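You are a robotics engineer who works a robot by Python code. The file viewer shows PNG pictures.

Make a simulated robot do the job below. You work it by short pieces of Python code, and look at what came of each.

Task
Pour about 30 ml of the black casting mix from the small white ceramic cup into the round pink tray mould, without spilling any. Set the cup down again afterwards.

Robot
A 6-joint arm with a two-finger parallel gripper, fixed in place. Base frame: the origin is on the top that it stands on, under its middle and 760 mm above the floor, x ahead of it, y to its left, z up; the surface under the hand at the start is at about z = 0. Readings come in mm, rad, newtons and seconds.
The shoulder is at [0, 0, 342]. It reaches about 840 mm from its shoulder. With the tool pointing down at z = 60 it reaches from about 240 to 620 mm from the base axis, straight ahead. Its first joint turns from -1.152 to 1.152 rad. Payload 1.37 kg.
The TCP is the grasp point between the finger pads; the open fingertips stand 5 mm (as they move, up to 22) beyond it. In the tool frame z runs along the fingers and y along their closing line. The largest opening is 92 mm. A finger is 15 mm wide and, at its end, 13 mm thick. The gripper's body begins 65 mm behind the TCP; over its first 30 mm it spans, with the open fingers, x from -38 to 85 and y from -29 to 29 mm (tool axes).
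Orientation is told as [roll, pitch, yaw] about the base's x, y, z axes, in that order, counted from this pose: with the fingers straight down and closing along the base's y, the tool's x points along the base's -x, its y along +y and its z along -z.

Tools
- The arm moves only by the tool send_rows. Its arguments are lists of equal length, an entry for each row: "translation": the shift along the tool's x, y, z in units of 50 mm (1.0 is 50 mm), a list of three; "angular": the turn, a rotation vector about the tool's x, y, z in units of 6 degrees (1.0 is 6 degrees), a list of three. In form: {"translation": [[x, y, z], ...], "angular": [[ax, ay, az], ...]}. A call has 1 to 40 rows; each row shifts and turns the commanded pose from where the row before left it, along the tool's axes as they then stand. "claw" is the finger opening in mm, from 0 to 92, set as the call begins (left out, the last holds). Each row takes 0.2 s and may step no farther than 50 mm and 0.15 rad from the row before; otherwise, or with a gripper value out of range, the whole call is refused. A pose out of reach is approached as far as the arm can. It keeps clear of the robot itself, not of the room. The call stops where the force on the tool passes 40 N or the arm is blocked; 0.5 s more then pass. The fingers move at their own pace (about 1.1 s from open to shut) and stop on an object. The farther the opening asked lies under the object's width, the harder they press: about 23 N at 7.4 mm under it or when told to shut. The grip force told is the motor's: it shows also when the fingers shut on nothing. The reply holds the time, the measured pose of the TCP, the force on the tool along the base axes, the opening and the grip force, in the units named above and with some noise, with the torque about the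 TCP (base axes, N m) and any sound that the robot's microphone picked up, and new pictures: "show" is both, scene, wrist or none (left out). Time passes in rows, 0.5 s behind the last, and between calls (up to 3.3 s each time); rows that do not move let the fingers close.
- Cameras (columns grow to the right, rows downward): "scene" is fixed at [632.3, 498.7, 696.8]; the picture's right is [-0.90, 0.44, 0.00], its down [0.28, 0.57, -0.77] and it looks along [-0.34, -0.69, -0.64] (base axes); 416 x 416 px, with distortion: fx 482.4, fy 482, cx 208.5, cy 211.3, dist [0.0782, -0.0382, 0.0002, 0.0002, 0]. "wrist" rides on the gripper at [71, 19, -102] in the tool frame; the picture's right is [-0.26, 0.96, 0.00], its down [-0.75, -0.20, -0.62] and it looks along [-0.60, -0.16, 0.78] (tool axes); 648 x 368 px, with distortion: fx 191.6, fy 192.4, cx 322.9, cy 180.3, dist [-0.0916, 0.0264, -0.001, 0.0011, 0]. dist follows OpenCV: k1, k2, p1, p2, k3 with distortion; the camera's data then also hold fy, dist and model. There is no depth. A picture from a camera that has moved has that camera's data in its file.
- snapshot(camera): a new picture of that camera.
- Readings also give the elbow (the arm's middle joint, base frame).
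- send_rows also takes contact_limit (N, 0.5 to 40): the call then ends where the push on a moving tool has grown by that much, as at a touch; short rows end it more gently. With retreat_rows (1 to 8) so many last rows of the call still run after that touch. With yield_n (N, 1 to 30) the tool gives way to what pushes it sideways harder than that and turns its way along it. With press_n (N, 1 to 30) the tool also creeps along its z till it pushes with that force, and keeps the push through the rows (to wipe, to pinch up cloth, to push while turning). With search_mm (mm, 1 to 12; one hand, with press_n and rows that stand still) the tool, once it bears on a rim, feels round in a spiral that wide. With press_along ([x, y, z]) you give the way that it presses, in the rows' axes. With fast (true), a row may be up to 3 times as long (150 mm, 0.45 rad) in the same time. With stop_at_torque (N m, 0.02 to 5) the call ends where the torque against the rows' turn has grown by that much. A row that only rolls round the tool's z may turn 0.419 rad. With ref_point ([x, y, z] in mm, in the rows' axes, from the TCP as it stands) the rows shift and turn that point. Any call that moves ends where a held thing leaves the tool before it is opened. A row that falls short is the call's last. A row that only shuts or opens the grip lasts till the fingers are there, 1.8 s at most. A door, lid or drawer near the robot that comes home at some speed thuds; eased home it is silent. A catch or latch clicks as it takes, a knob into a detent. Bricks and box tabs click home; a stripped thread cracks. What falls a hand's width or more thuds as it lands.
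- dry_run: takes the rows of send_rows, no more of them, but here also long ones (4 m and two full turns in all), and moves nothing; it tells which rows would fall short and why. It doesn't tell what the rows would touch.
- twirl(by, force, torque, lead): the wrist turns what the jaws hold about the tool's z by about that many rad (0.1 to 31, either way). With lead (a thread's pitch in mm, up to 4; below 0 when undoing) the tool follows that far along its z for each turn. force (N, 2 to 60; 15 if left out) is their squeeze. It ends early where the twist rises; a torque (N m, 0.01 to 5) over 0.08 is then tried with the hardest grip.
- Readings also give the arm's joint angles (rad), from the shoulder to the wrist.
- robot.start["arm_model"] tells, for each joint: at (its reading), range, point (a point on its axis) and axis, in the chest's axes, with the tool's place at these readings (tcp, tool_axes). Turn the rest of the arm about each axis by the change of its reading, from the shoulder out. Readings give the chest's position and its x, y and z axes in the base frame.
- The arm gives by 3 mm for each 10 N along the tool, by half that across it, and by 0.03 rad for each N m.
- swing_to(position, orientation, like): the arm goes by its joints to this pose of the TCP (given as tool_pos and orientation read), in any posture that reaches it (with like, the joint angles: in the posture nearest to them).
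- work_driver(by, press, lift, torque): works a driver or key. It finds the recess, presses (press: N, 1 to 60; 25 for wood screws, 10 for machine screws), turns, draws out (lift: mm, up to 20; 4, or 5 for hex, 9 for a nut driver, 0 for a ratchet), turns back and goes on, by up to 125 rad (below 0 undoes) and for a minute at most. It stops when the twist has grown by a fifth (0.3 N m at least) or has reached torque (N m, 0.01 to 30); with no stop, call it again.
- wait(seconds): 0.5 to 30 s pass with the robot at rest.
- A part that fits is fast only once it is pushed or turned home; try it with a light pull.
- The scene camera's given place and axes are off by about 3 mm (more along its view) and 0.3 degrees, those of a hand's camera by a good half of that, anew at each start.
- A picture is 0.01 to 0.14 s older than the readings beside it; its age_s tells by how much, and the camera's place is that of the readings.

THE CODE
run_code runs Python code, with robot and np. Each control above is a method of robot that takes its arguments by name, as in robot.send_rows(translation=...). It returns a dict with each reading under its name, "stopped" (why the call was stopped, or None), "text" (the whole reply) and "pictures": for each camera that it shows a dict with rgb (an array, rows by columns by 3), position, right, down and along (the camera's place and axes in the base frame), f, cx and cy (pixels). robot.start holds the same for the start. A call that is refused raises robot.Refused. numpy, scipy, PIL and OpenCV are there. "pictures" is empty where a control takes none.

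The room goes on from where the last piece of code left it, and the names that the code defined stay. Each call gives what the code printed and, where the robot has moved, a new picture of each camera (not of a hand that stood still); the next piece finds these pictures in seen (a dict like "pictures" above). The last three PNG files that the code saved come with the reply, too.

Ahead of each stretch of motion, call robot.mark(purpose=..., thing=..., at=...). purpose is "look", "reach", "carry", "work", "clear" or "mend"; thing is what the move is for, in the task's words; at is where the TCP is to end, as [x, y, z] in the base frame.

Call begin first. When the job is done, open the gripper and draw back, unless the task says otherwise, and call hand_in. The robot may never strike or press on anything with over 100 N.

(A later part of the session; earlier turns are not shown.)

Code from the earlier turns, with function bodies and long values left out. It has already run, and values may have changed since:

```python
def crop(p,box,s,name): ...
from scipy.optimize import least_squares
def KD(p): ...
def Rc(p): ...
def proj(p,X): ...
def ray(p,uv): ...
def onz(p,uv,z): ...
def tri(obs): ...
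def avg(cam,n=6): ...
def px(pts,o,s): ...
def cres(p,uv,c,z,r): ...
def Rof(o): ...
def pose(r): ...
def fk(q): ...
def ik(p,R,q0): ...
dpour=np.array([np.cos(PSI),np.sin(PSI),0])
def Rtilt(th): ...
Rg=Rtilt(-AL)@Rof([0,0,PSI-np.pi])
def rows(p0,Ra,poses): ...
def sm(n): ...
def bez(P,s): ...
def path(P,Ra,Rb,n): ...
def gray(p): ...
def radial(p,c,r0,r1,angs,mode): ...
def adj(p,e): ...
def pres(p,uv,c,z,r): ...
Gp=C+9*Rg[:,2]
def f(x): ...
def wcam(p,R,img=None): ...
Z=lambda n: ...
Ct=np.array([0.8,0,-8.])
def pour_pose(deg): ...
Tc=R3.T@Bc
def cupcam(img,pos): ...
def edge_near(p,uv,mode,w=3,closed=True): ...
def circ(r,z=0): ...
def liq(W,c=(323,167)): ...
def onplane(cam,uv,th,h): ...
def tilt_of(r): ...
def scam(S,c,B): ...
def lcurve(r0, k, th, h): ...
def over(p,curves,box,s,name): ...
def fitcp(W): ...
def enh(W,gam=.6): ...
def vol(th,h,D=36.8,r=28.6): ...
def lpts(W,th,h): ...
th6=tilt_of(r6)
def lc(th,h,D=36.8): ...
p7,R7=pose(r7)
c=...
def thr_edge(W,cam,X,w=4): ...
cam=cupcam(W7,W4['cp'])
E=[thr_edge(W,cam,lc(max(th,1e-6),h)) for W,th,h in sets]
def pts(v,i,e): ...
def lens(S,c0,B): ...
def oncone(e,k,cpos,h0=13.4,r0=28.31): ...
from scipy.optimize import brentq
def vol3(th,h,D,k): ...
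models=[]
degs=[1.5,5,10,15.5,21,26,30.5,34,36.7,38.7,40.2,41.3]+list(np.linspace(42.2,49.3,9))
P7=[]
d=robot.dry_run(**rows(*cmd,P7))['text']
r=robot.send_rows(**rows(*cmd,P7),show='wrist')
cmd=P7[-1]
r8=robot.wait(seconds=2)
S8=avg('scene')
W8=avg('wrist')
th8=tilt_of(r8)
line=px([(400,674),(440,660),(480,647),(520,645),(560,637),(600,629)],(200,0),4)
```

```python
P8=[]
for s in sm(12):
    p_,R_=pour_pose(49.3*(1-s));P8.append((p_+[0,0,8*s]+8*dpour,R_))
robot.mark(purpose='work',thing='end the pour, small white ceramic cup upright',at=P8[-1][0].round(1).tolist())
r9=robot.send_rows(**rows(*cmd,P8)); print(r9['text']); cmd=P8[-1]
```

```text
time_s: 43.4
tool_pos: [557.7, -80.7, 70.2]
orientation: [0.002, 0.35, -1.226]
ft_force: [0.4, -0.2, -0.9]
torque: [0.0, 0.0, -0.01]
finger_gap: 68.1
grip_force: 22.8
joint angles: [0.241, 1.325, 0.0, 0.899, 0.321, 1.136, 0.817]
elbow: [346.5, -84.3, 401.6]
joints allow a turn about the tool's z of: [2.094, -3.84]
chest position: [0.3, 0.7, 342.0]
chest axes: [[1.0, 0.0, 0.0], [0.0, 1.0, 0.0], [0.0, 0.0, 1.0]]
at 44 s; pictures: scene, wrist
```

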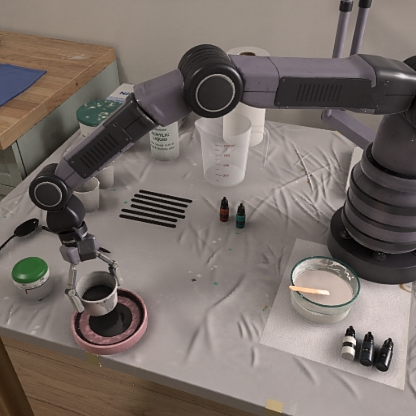

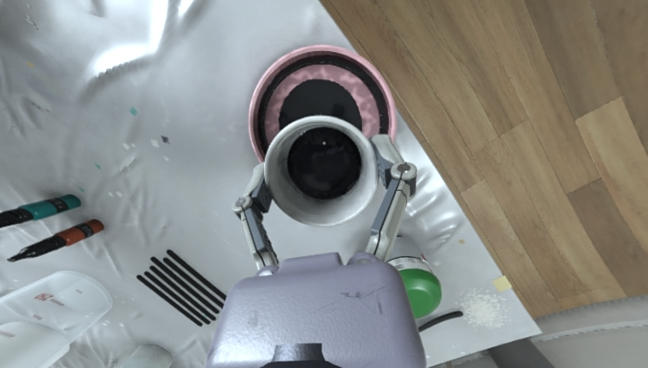

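```python
W9=avg('wrist',10);S9=avg('scene',15);p9,R9=pose(r9)
e9=thr_edge(W9,cam,circ(26.8,-26))
o=least_squares(lambda v:pres(cam,e9,np.zeros(2),-v[0],v[1]),[20,28.5],loss='soft_l1',f_scale=.2);print(o.x,o.fun.std());ratio=o.x[1]/(107.4+o.x[0])
c9=c+(p9+R9@Ct)-(p7+R7@Ct)
s,u,w,res=lens(S9,c9,R9@Tc);sh=np.mean(res[:,2]-np.sqrt(31.5**2-res[:,0]**2))
uv=proj(s,(res[:,1:2]-sh)*u+res[:,:1]*w)
o1=least_squares(lambda q:np.hypot(*onplane(s,uv,0,q[0])[:,:2].T)-ratio*(107.4+q[0]),[20]);print(sh,o1.x,o1.fun.round(1))
for dh in [o.x[0]-13.36,o1.x[0]-13.65]: print(dh,np.pi*((28.31+o.x[1])/2)**2*dh/1000)
crop(S9,(55,255,155,360),9,'a.png');crop(W9,(200,0,460,260),4,'b.png')
```

```text
[25.88982356 26.91759314] 0.31265415415914766
-0.9203909082992318 [26.02853638] [-0.2  0.4 -0.2  0.1  0.3  0.4 -0.4 -0.4 -0.1]
12.52982356334416 30.015602857985836
12.378536384324532 29.653189464054037
at 46 s; pictures: a.png, b.png
```

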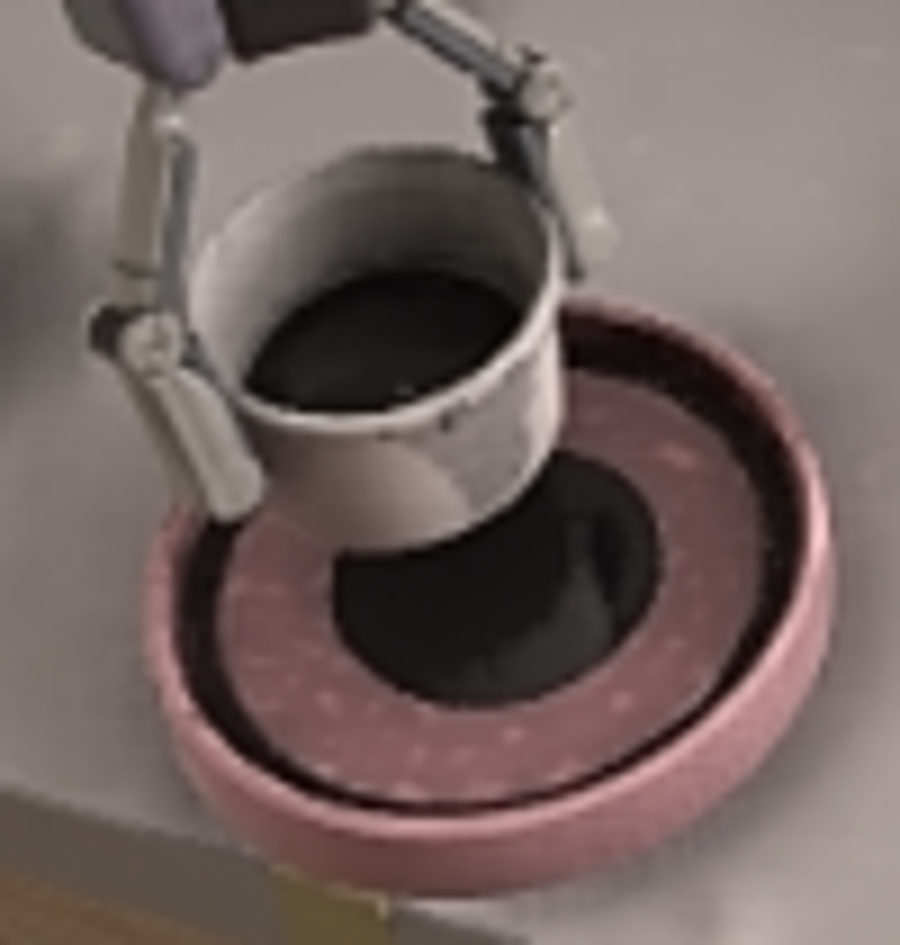

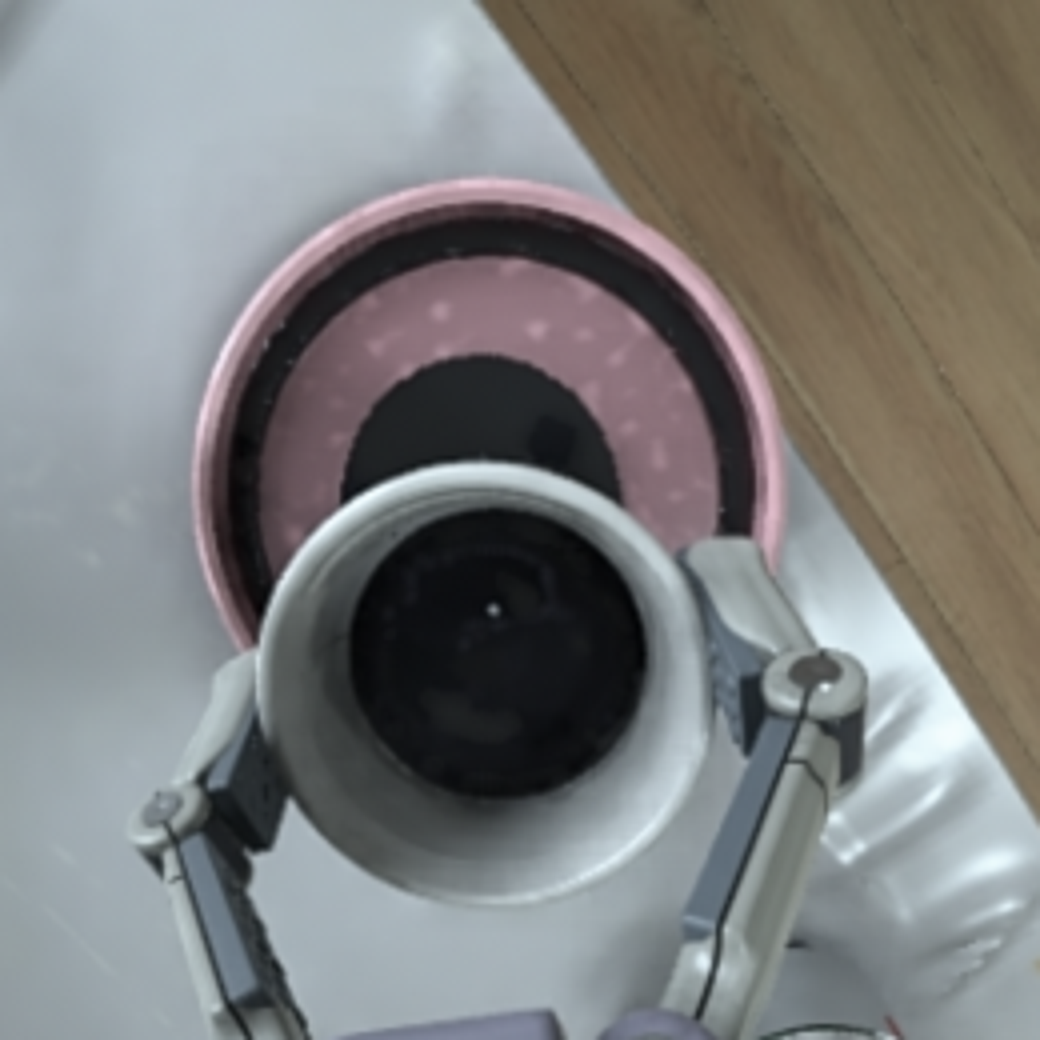

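```python
pe=Gp+[0,0,-.6]
P9=path([cmd[0],cmd[0]+[-60,0,25],pe+[0,0,75],pe+[0,0,20],pe],Rg,Rg,21)
d=robot.dry_run(**rows(*cmd,P9))['text'];assert 'every row' in d,d
robot.mark(purpose='carry',thing='small white ceramic cup',at=pe.round(1).tolist())
a=rows(*cmd,P9+[P9[-1]]*2)
r=robot.send_rows(**a); print(r['text']); cmd=P9[-1]
crop(avg('scene'),(180,170,280,300),8,'a.png')
```

```text
time_s: 50.4
tool_pos: [292.3, -90.8, 35.0]
orientation: [0.002, 0.35, -1.225]
ft_force: [-0.3, 1.4, 0.3]
mean force: [-0.72, -0.06, 0.81]
torque: [0.01, -0.02, -0.02]
finger_gap: 68.1
grip_force: 23.4
joint angles: [0.452, 1.035, 0.0, 2.124, 0.819, 0.337, -0.045]
elbow: [290.5, -140.2, 498.7]
joints allow a turn about the tool's z of: [2.967, -2.967]
chest position: [0.3, 0.7, 342.0]
chest axes: [[1.0, 0.0, 0.0], [0.0, 1.0, 0.0], [0.0, 0.0, 1.0]]
at 50 s; pictures: scene, wrist, a.png
```

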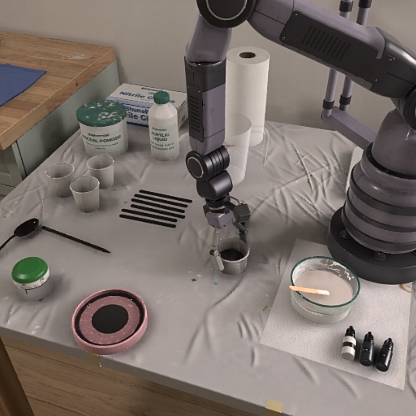

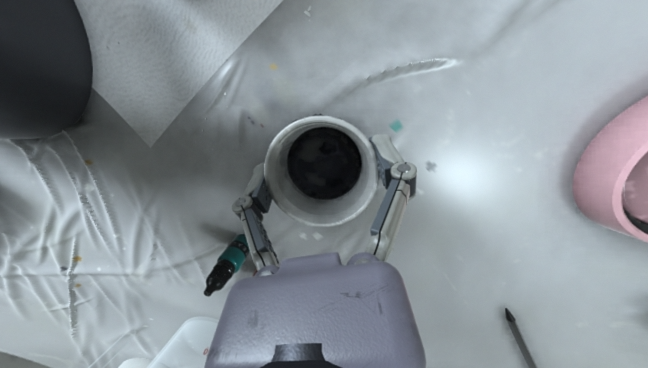

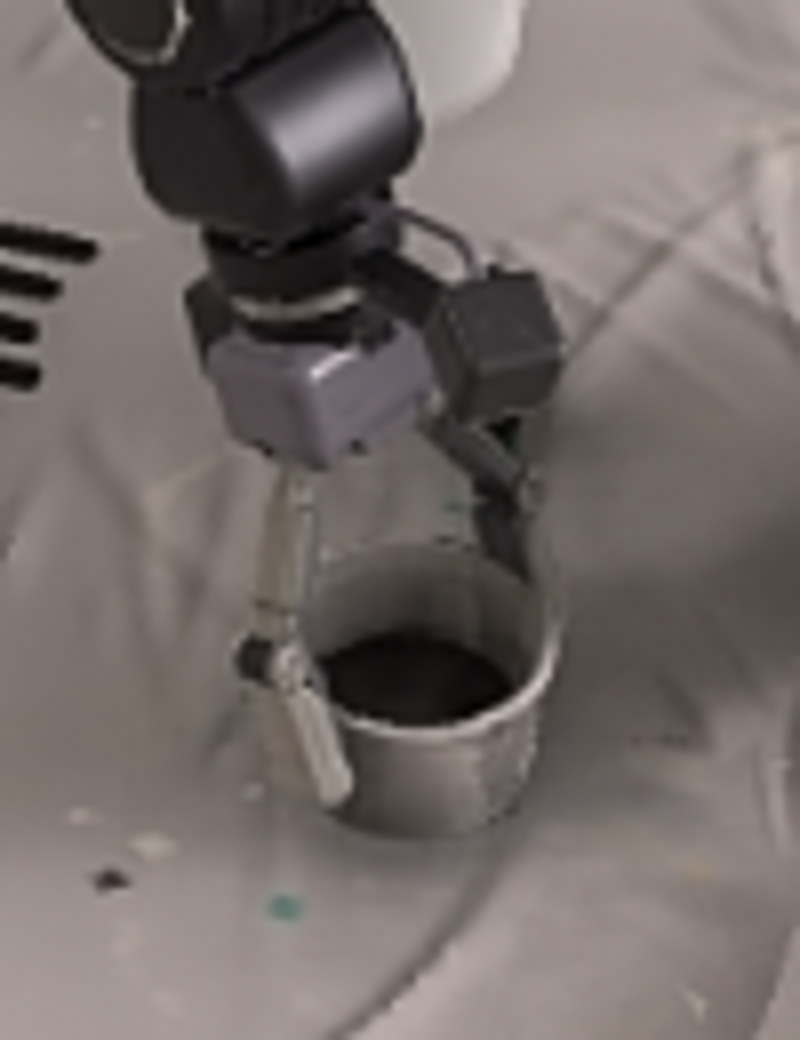

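```python
pe=cmd[0]-140*Rg[:,2]
P10=[cmd]*4+path([cmd[0],pe],Rg,Rg,9)
robot.mark(purpose='clear',thing='small white ceramic cup',at=pe.round(1).tolist())
r=robot.send_rows(**rows(*cmd,P10),claw=92); print(r['text']); cmd=P10[-1]
SF=avg('scene');WF=avg('wrist')
crop(SF,(0,0,416,416),3,'a.png');crop(WF,(220,40,648,260),3,'b.png')
```

```text
time_s: 53.9
tool_pos: [309.1, -135.2, 165.4]
orientation: [0.002, 0.35, -1.226]
ft_force: [-0.2, -0.2, -0.1]
torque: [0.01, 0.0, 0.03]
finger_gap: 92.1
grip_force: 0.0
joint angles: [0.539, 0.693, 0.0, 2.068, 0.354, 0.682, 0.379]
elbow: [216.6, -128.0, 602.0]
joints allow a turn about the tool's z of: [2.618, -3.316]
chest position: [0.3, 0.7, 342.0]
chest axes: [[1.0, 0.0, 0.0], [0.0, 1.0, 0.0], [0.0, 0.0, 1.0]]
at 54 s; pictures: scene, wrist, a.png, b.png
```

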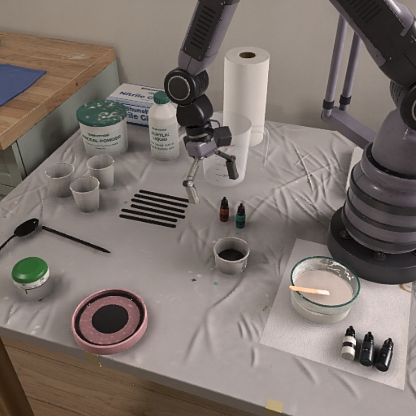

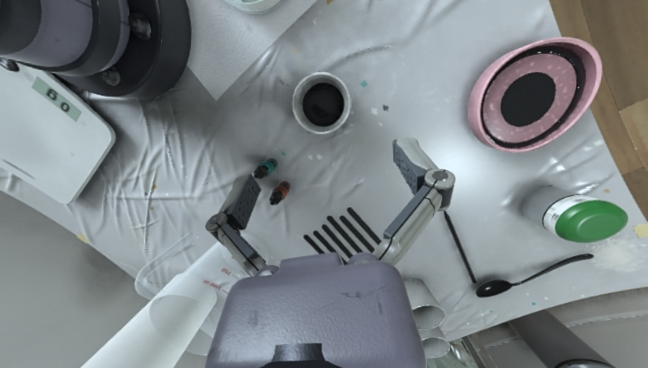

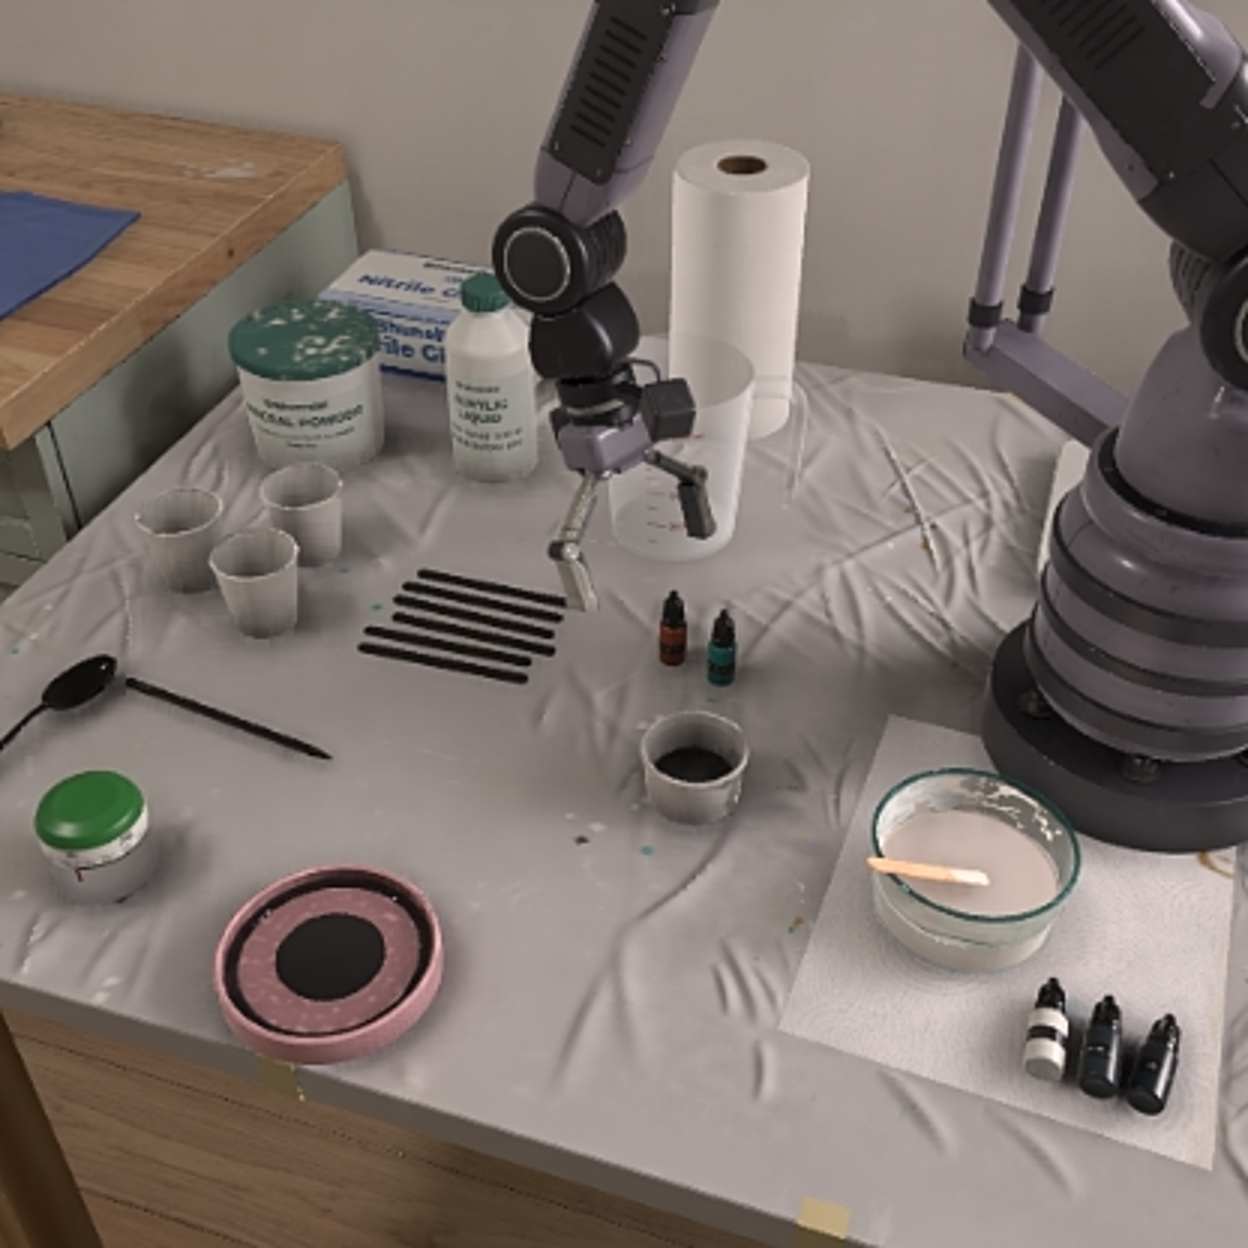

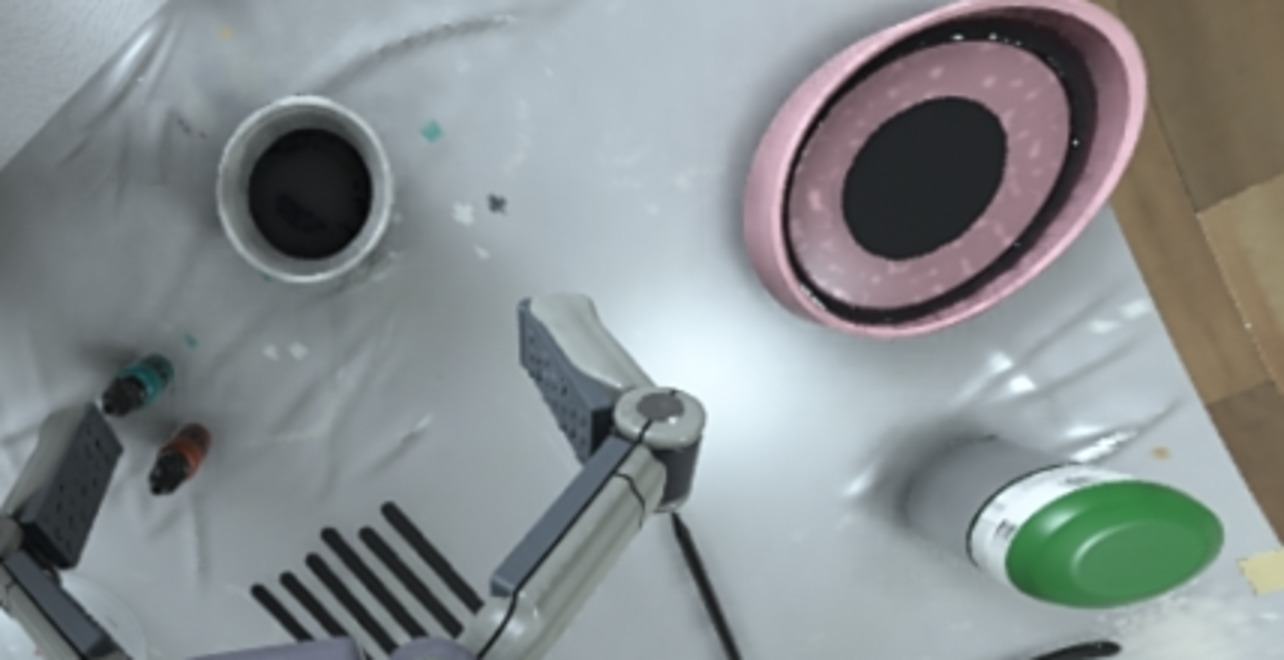

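Request:
hand_in()

```text
Handed in.
```

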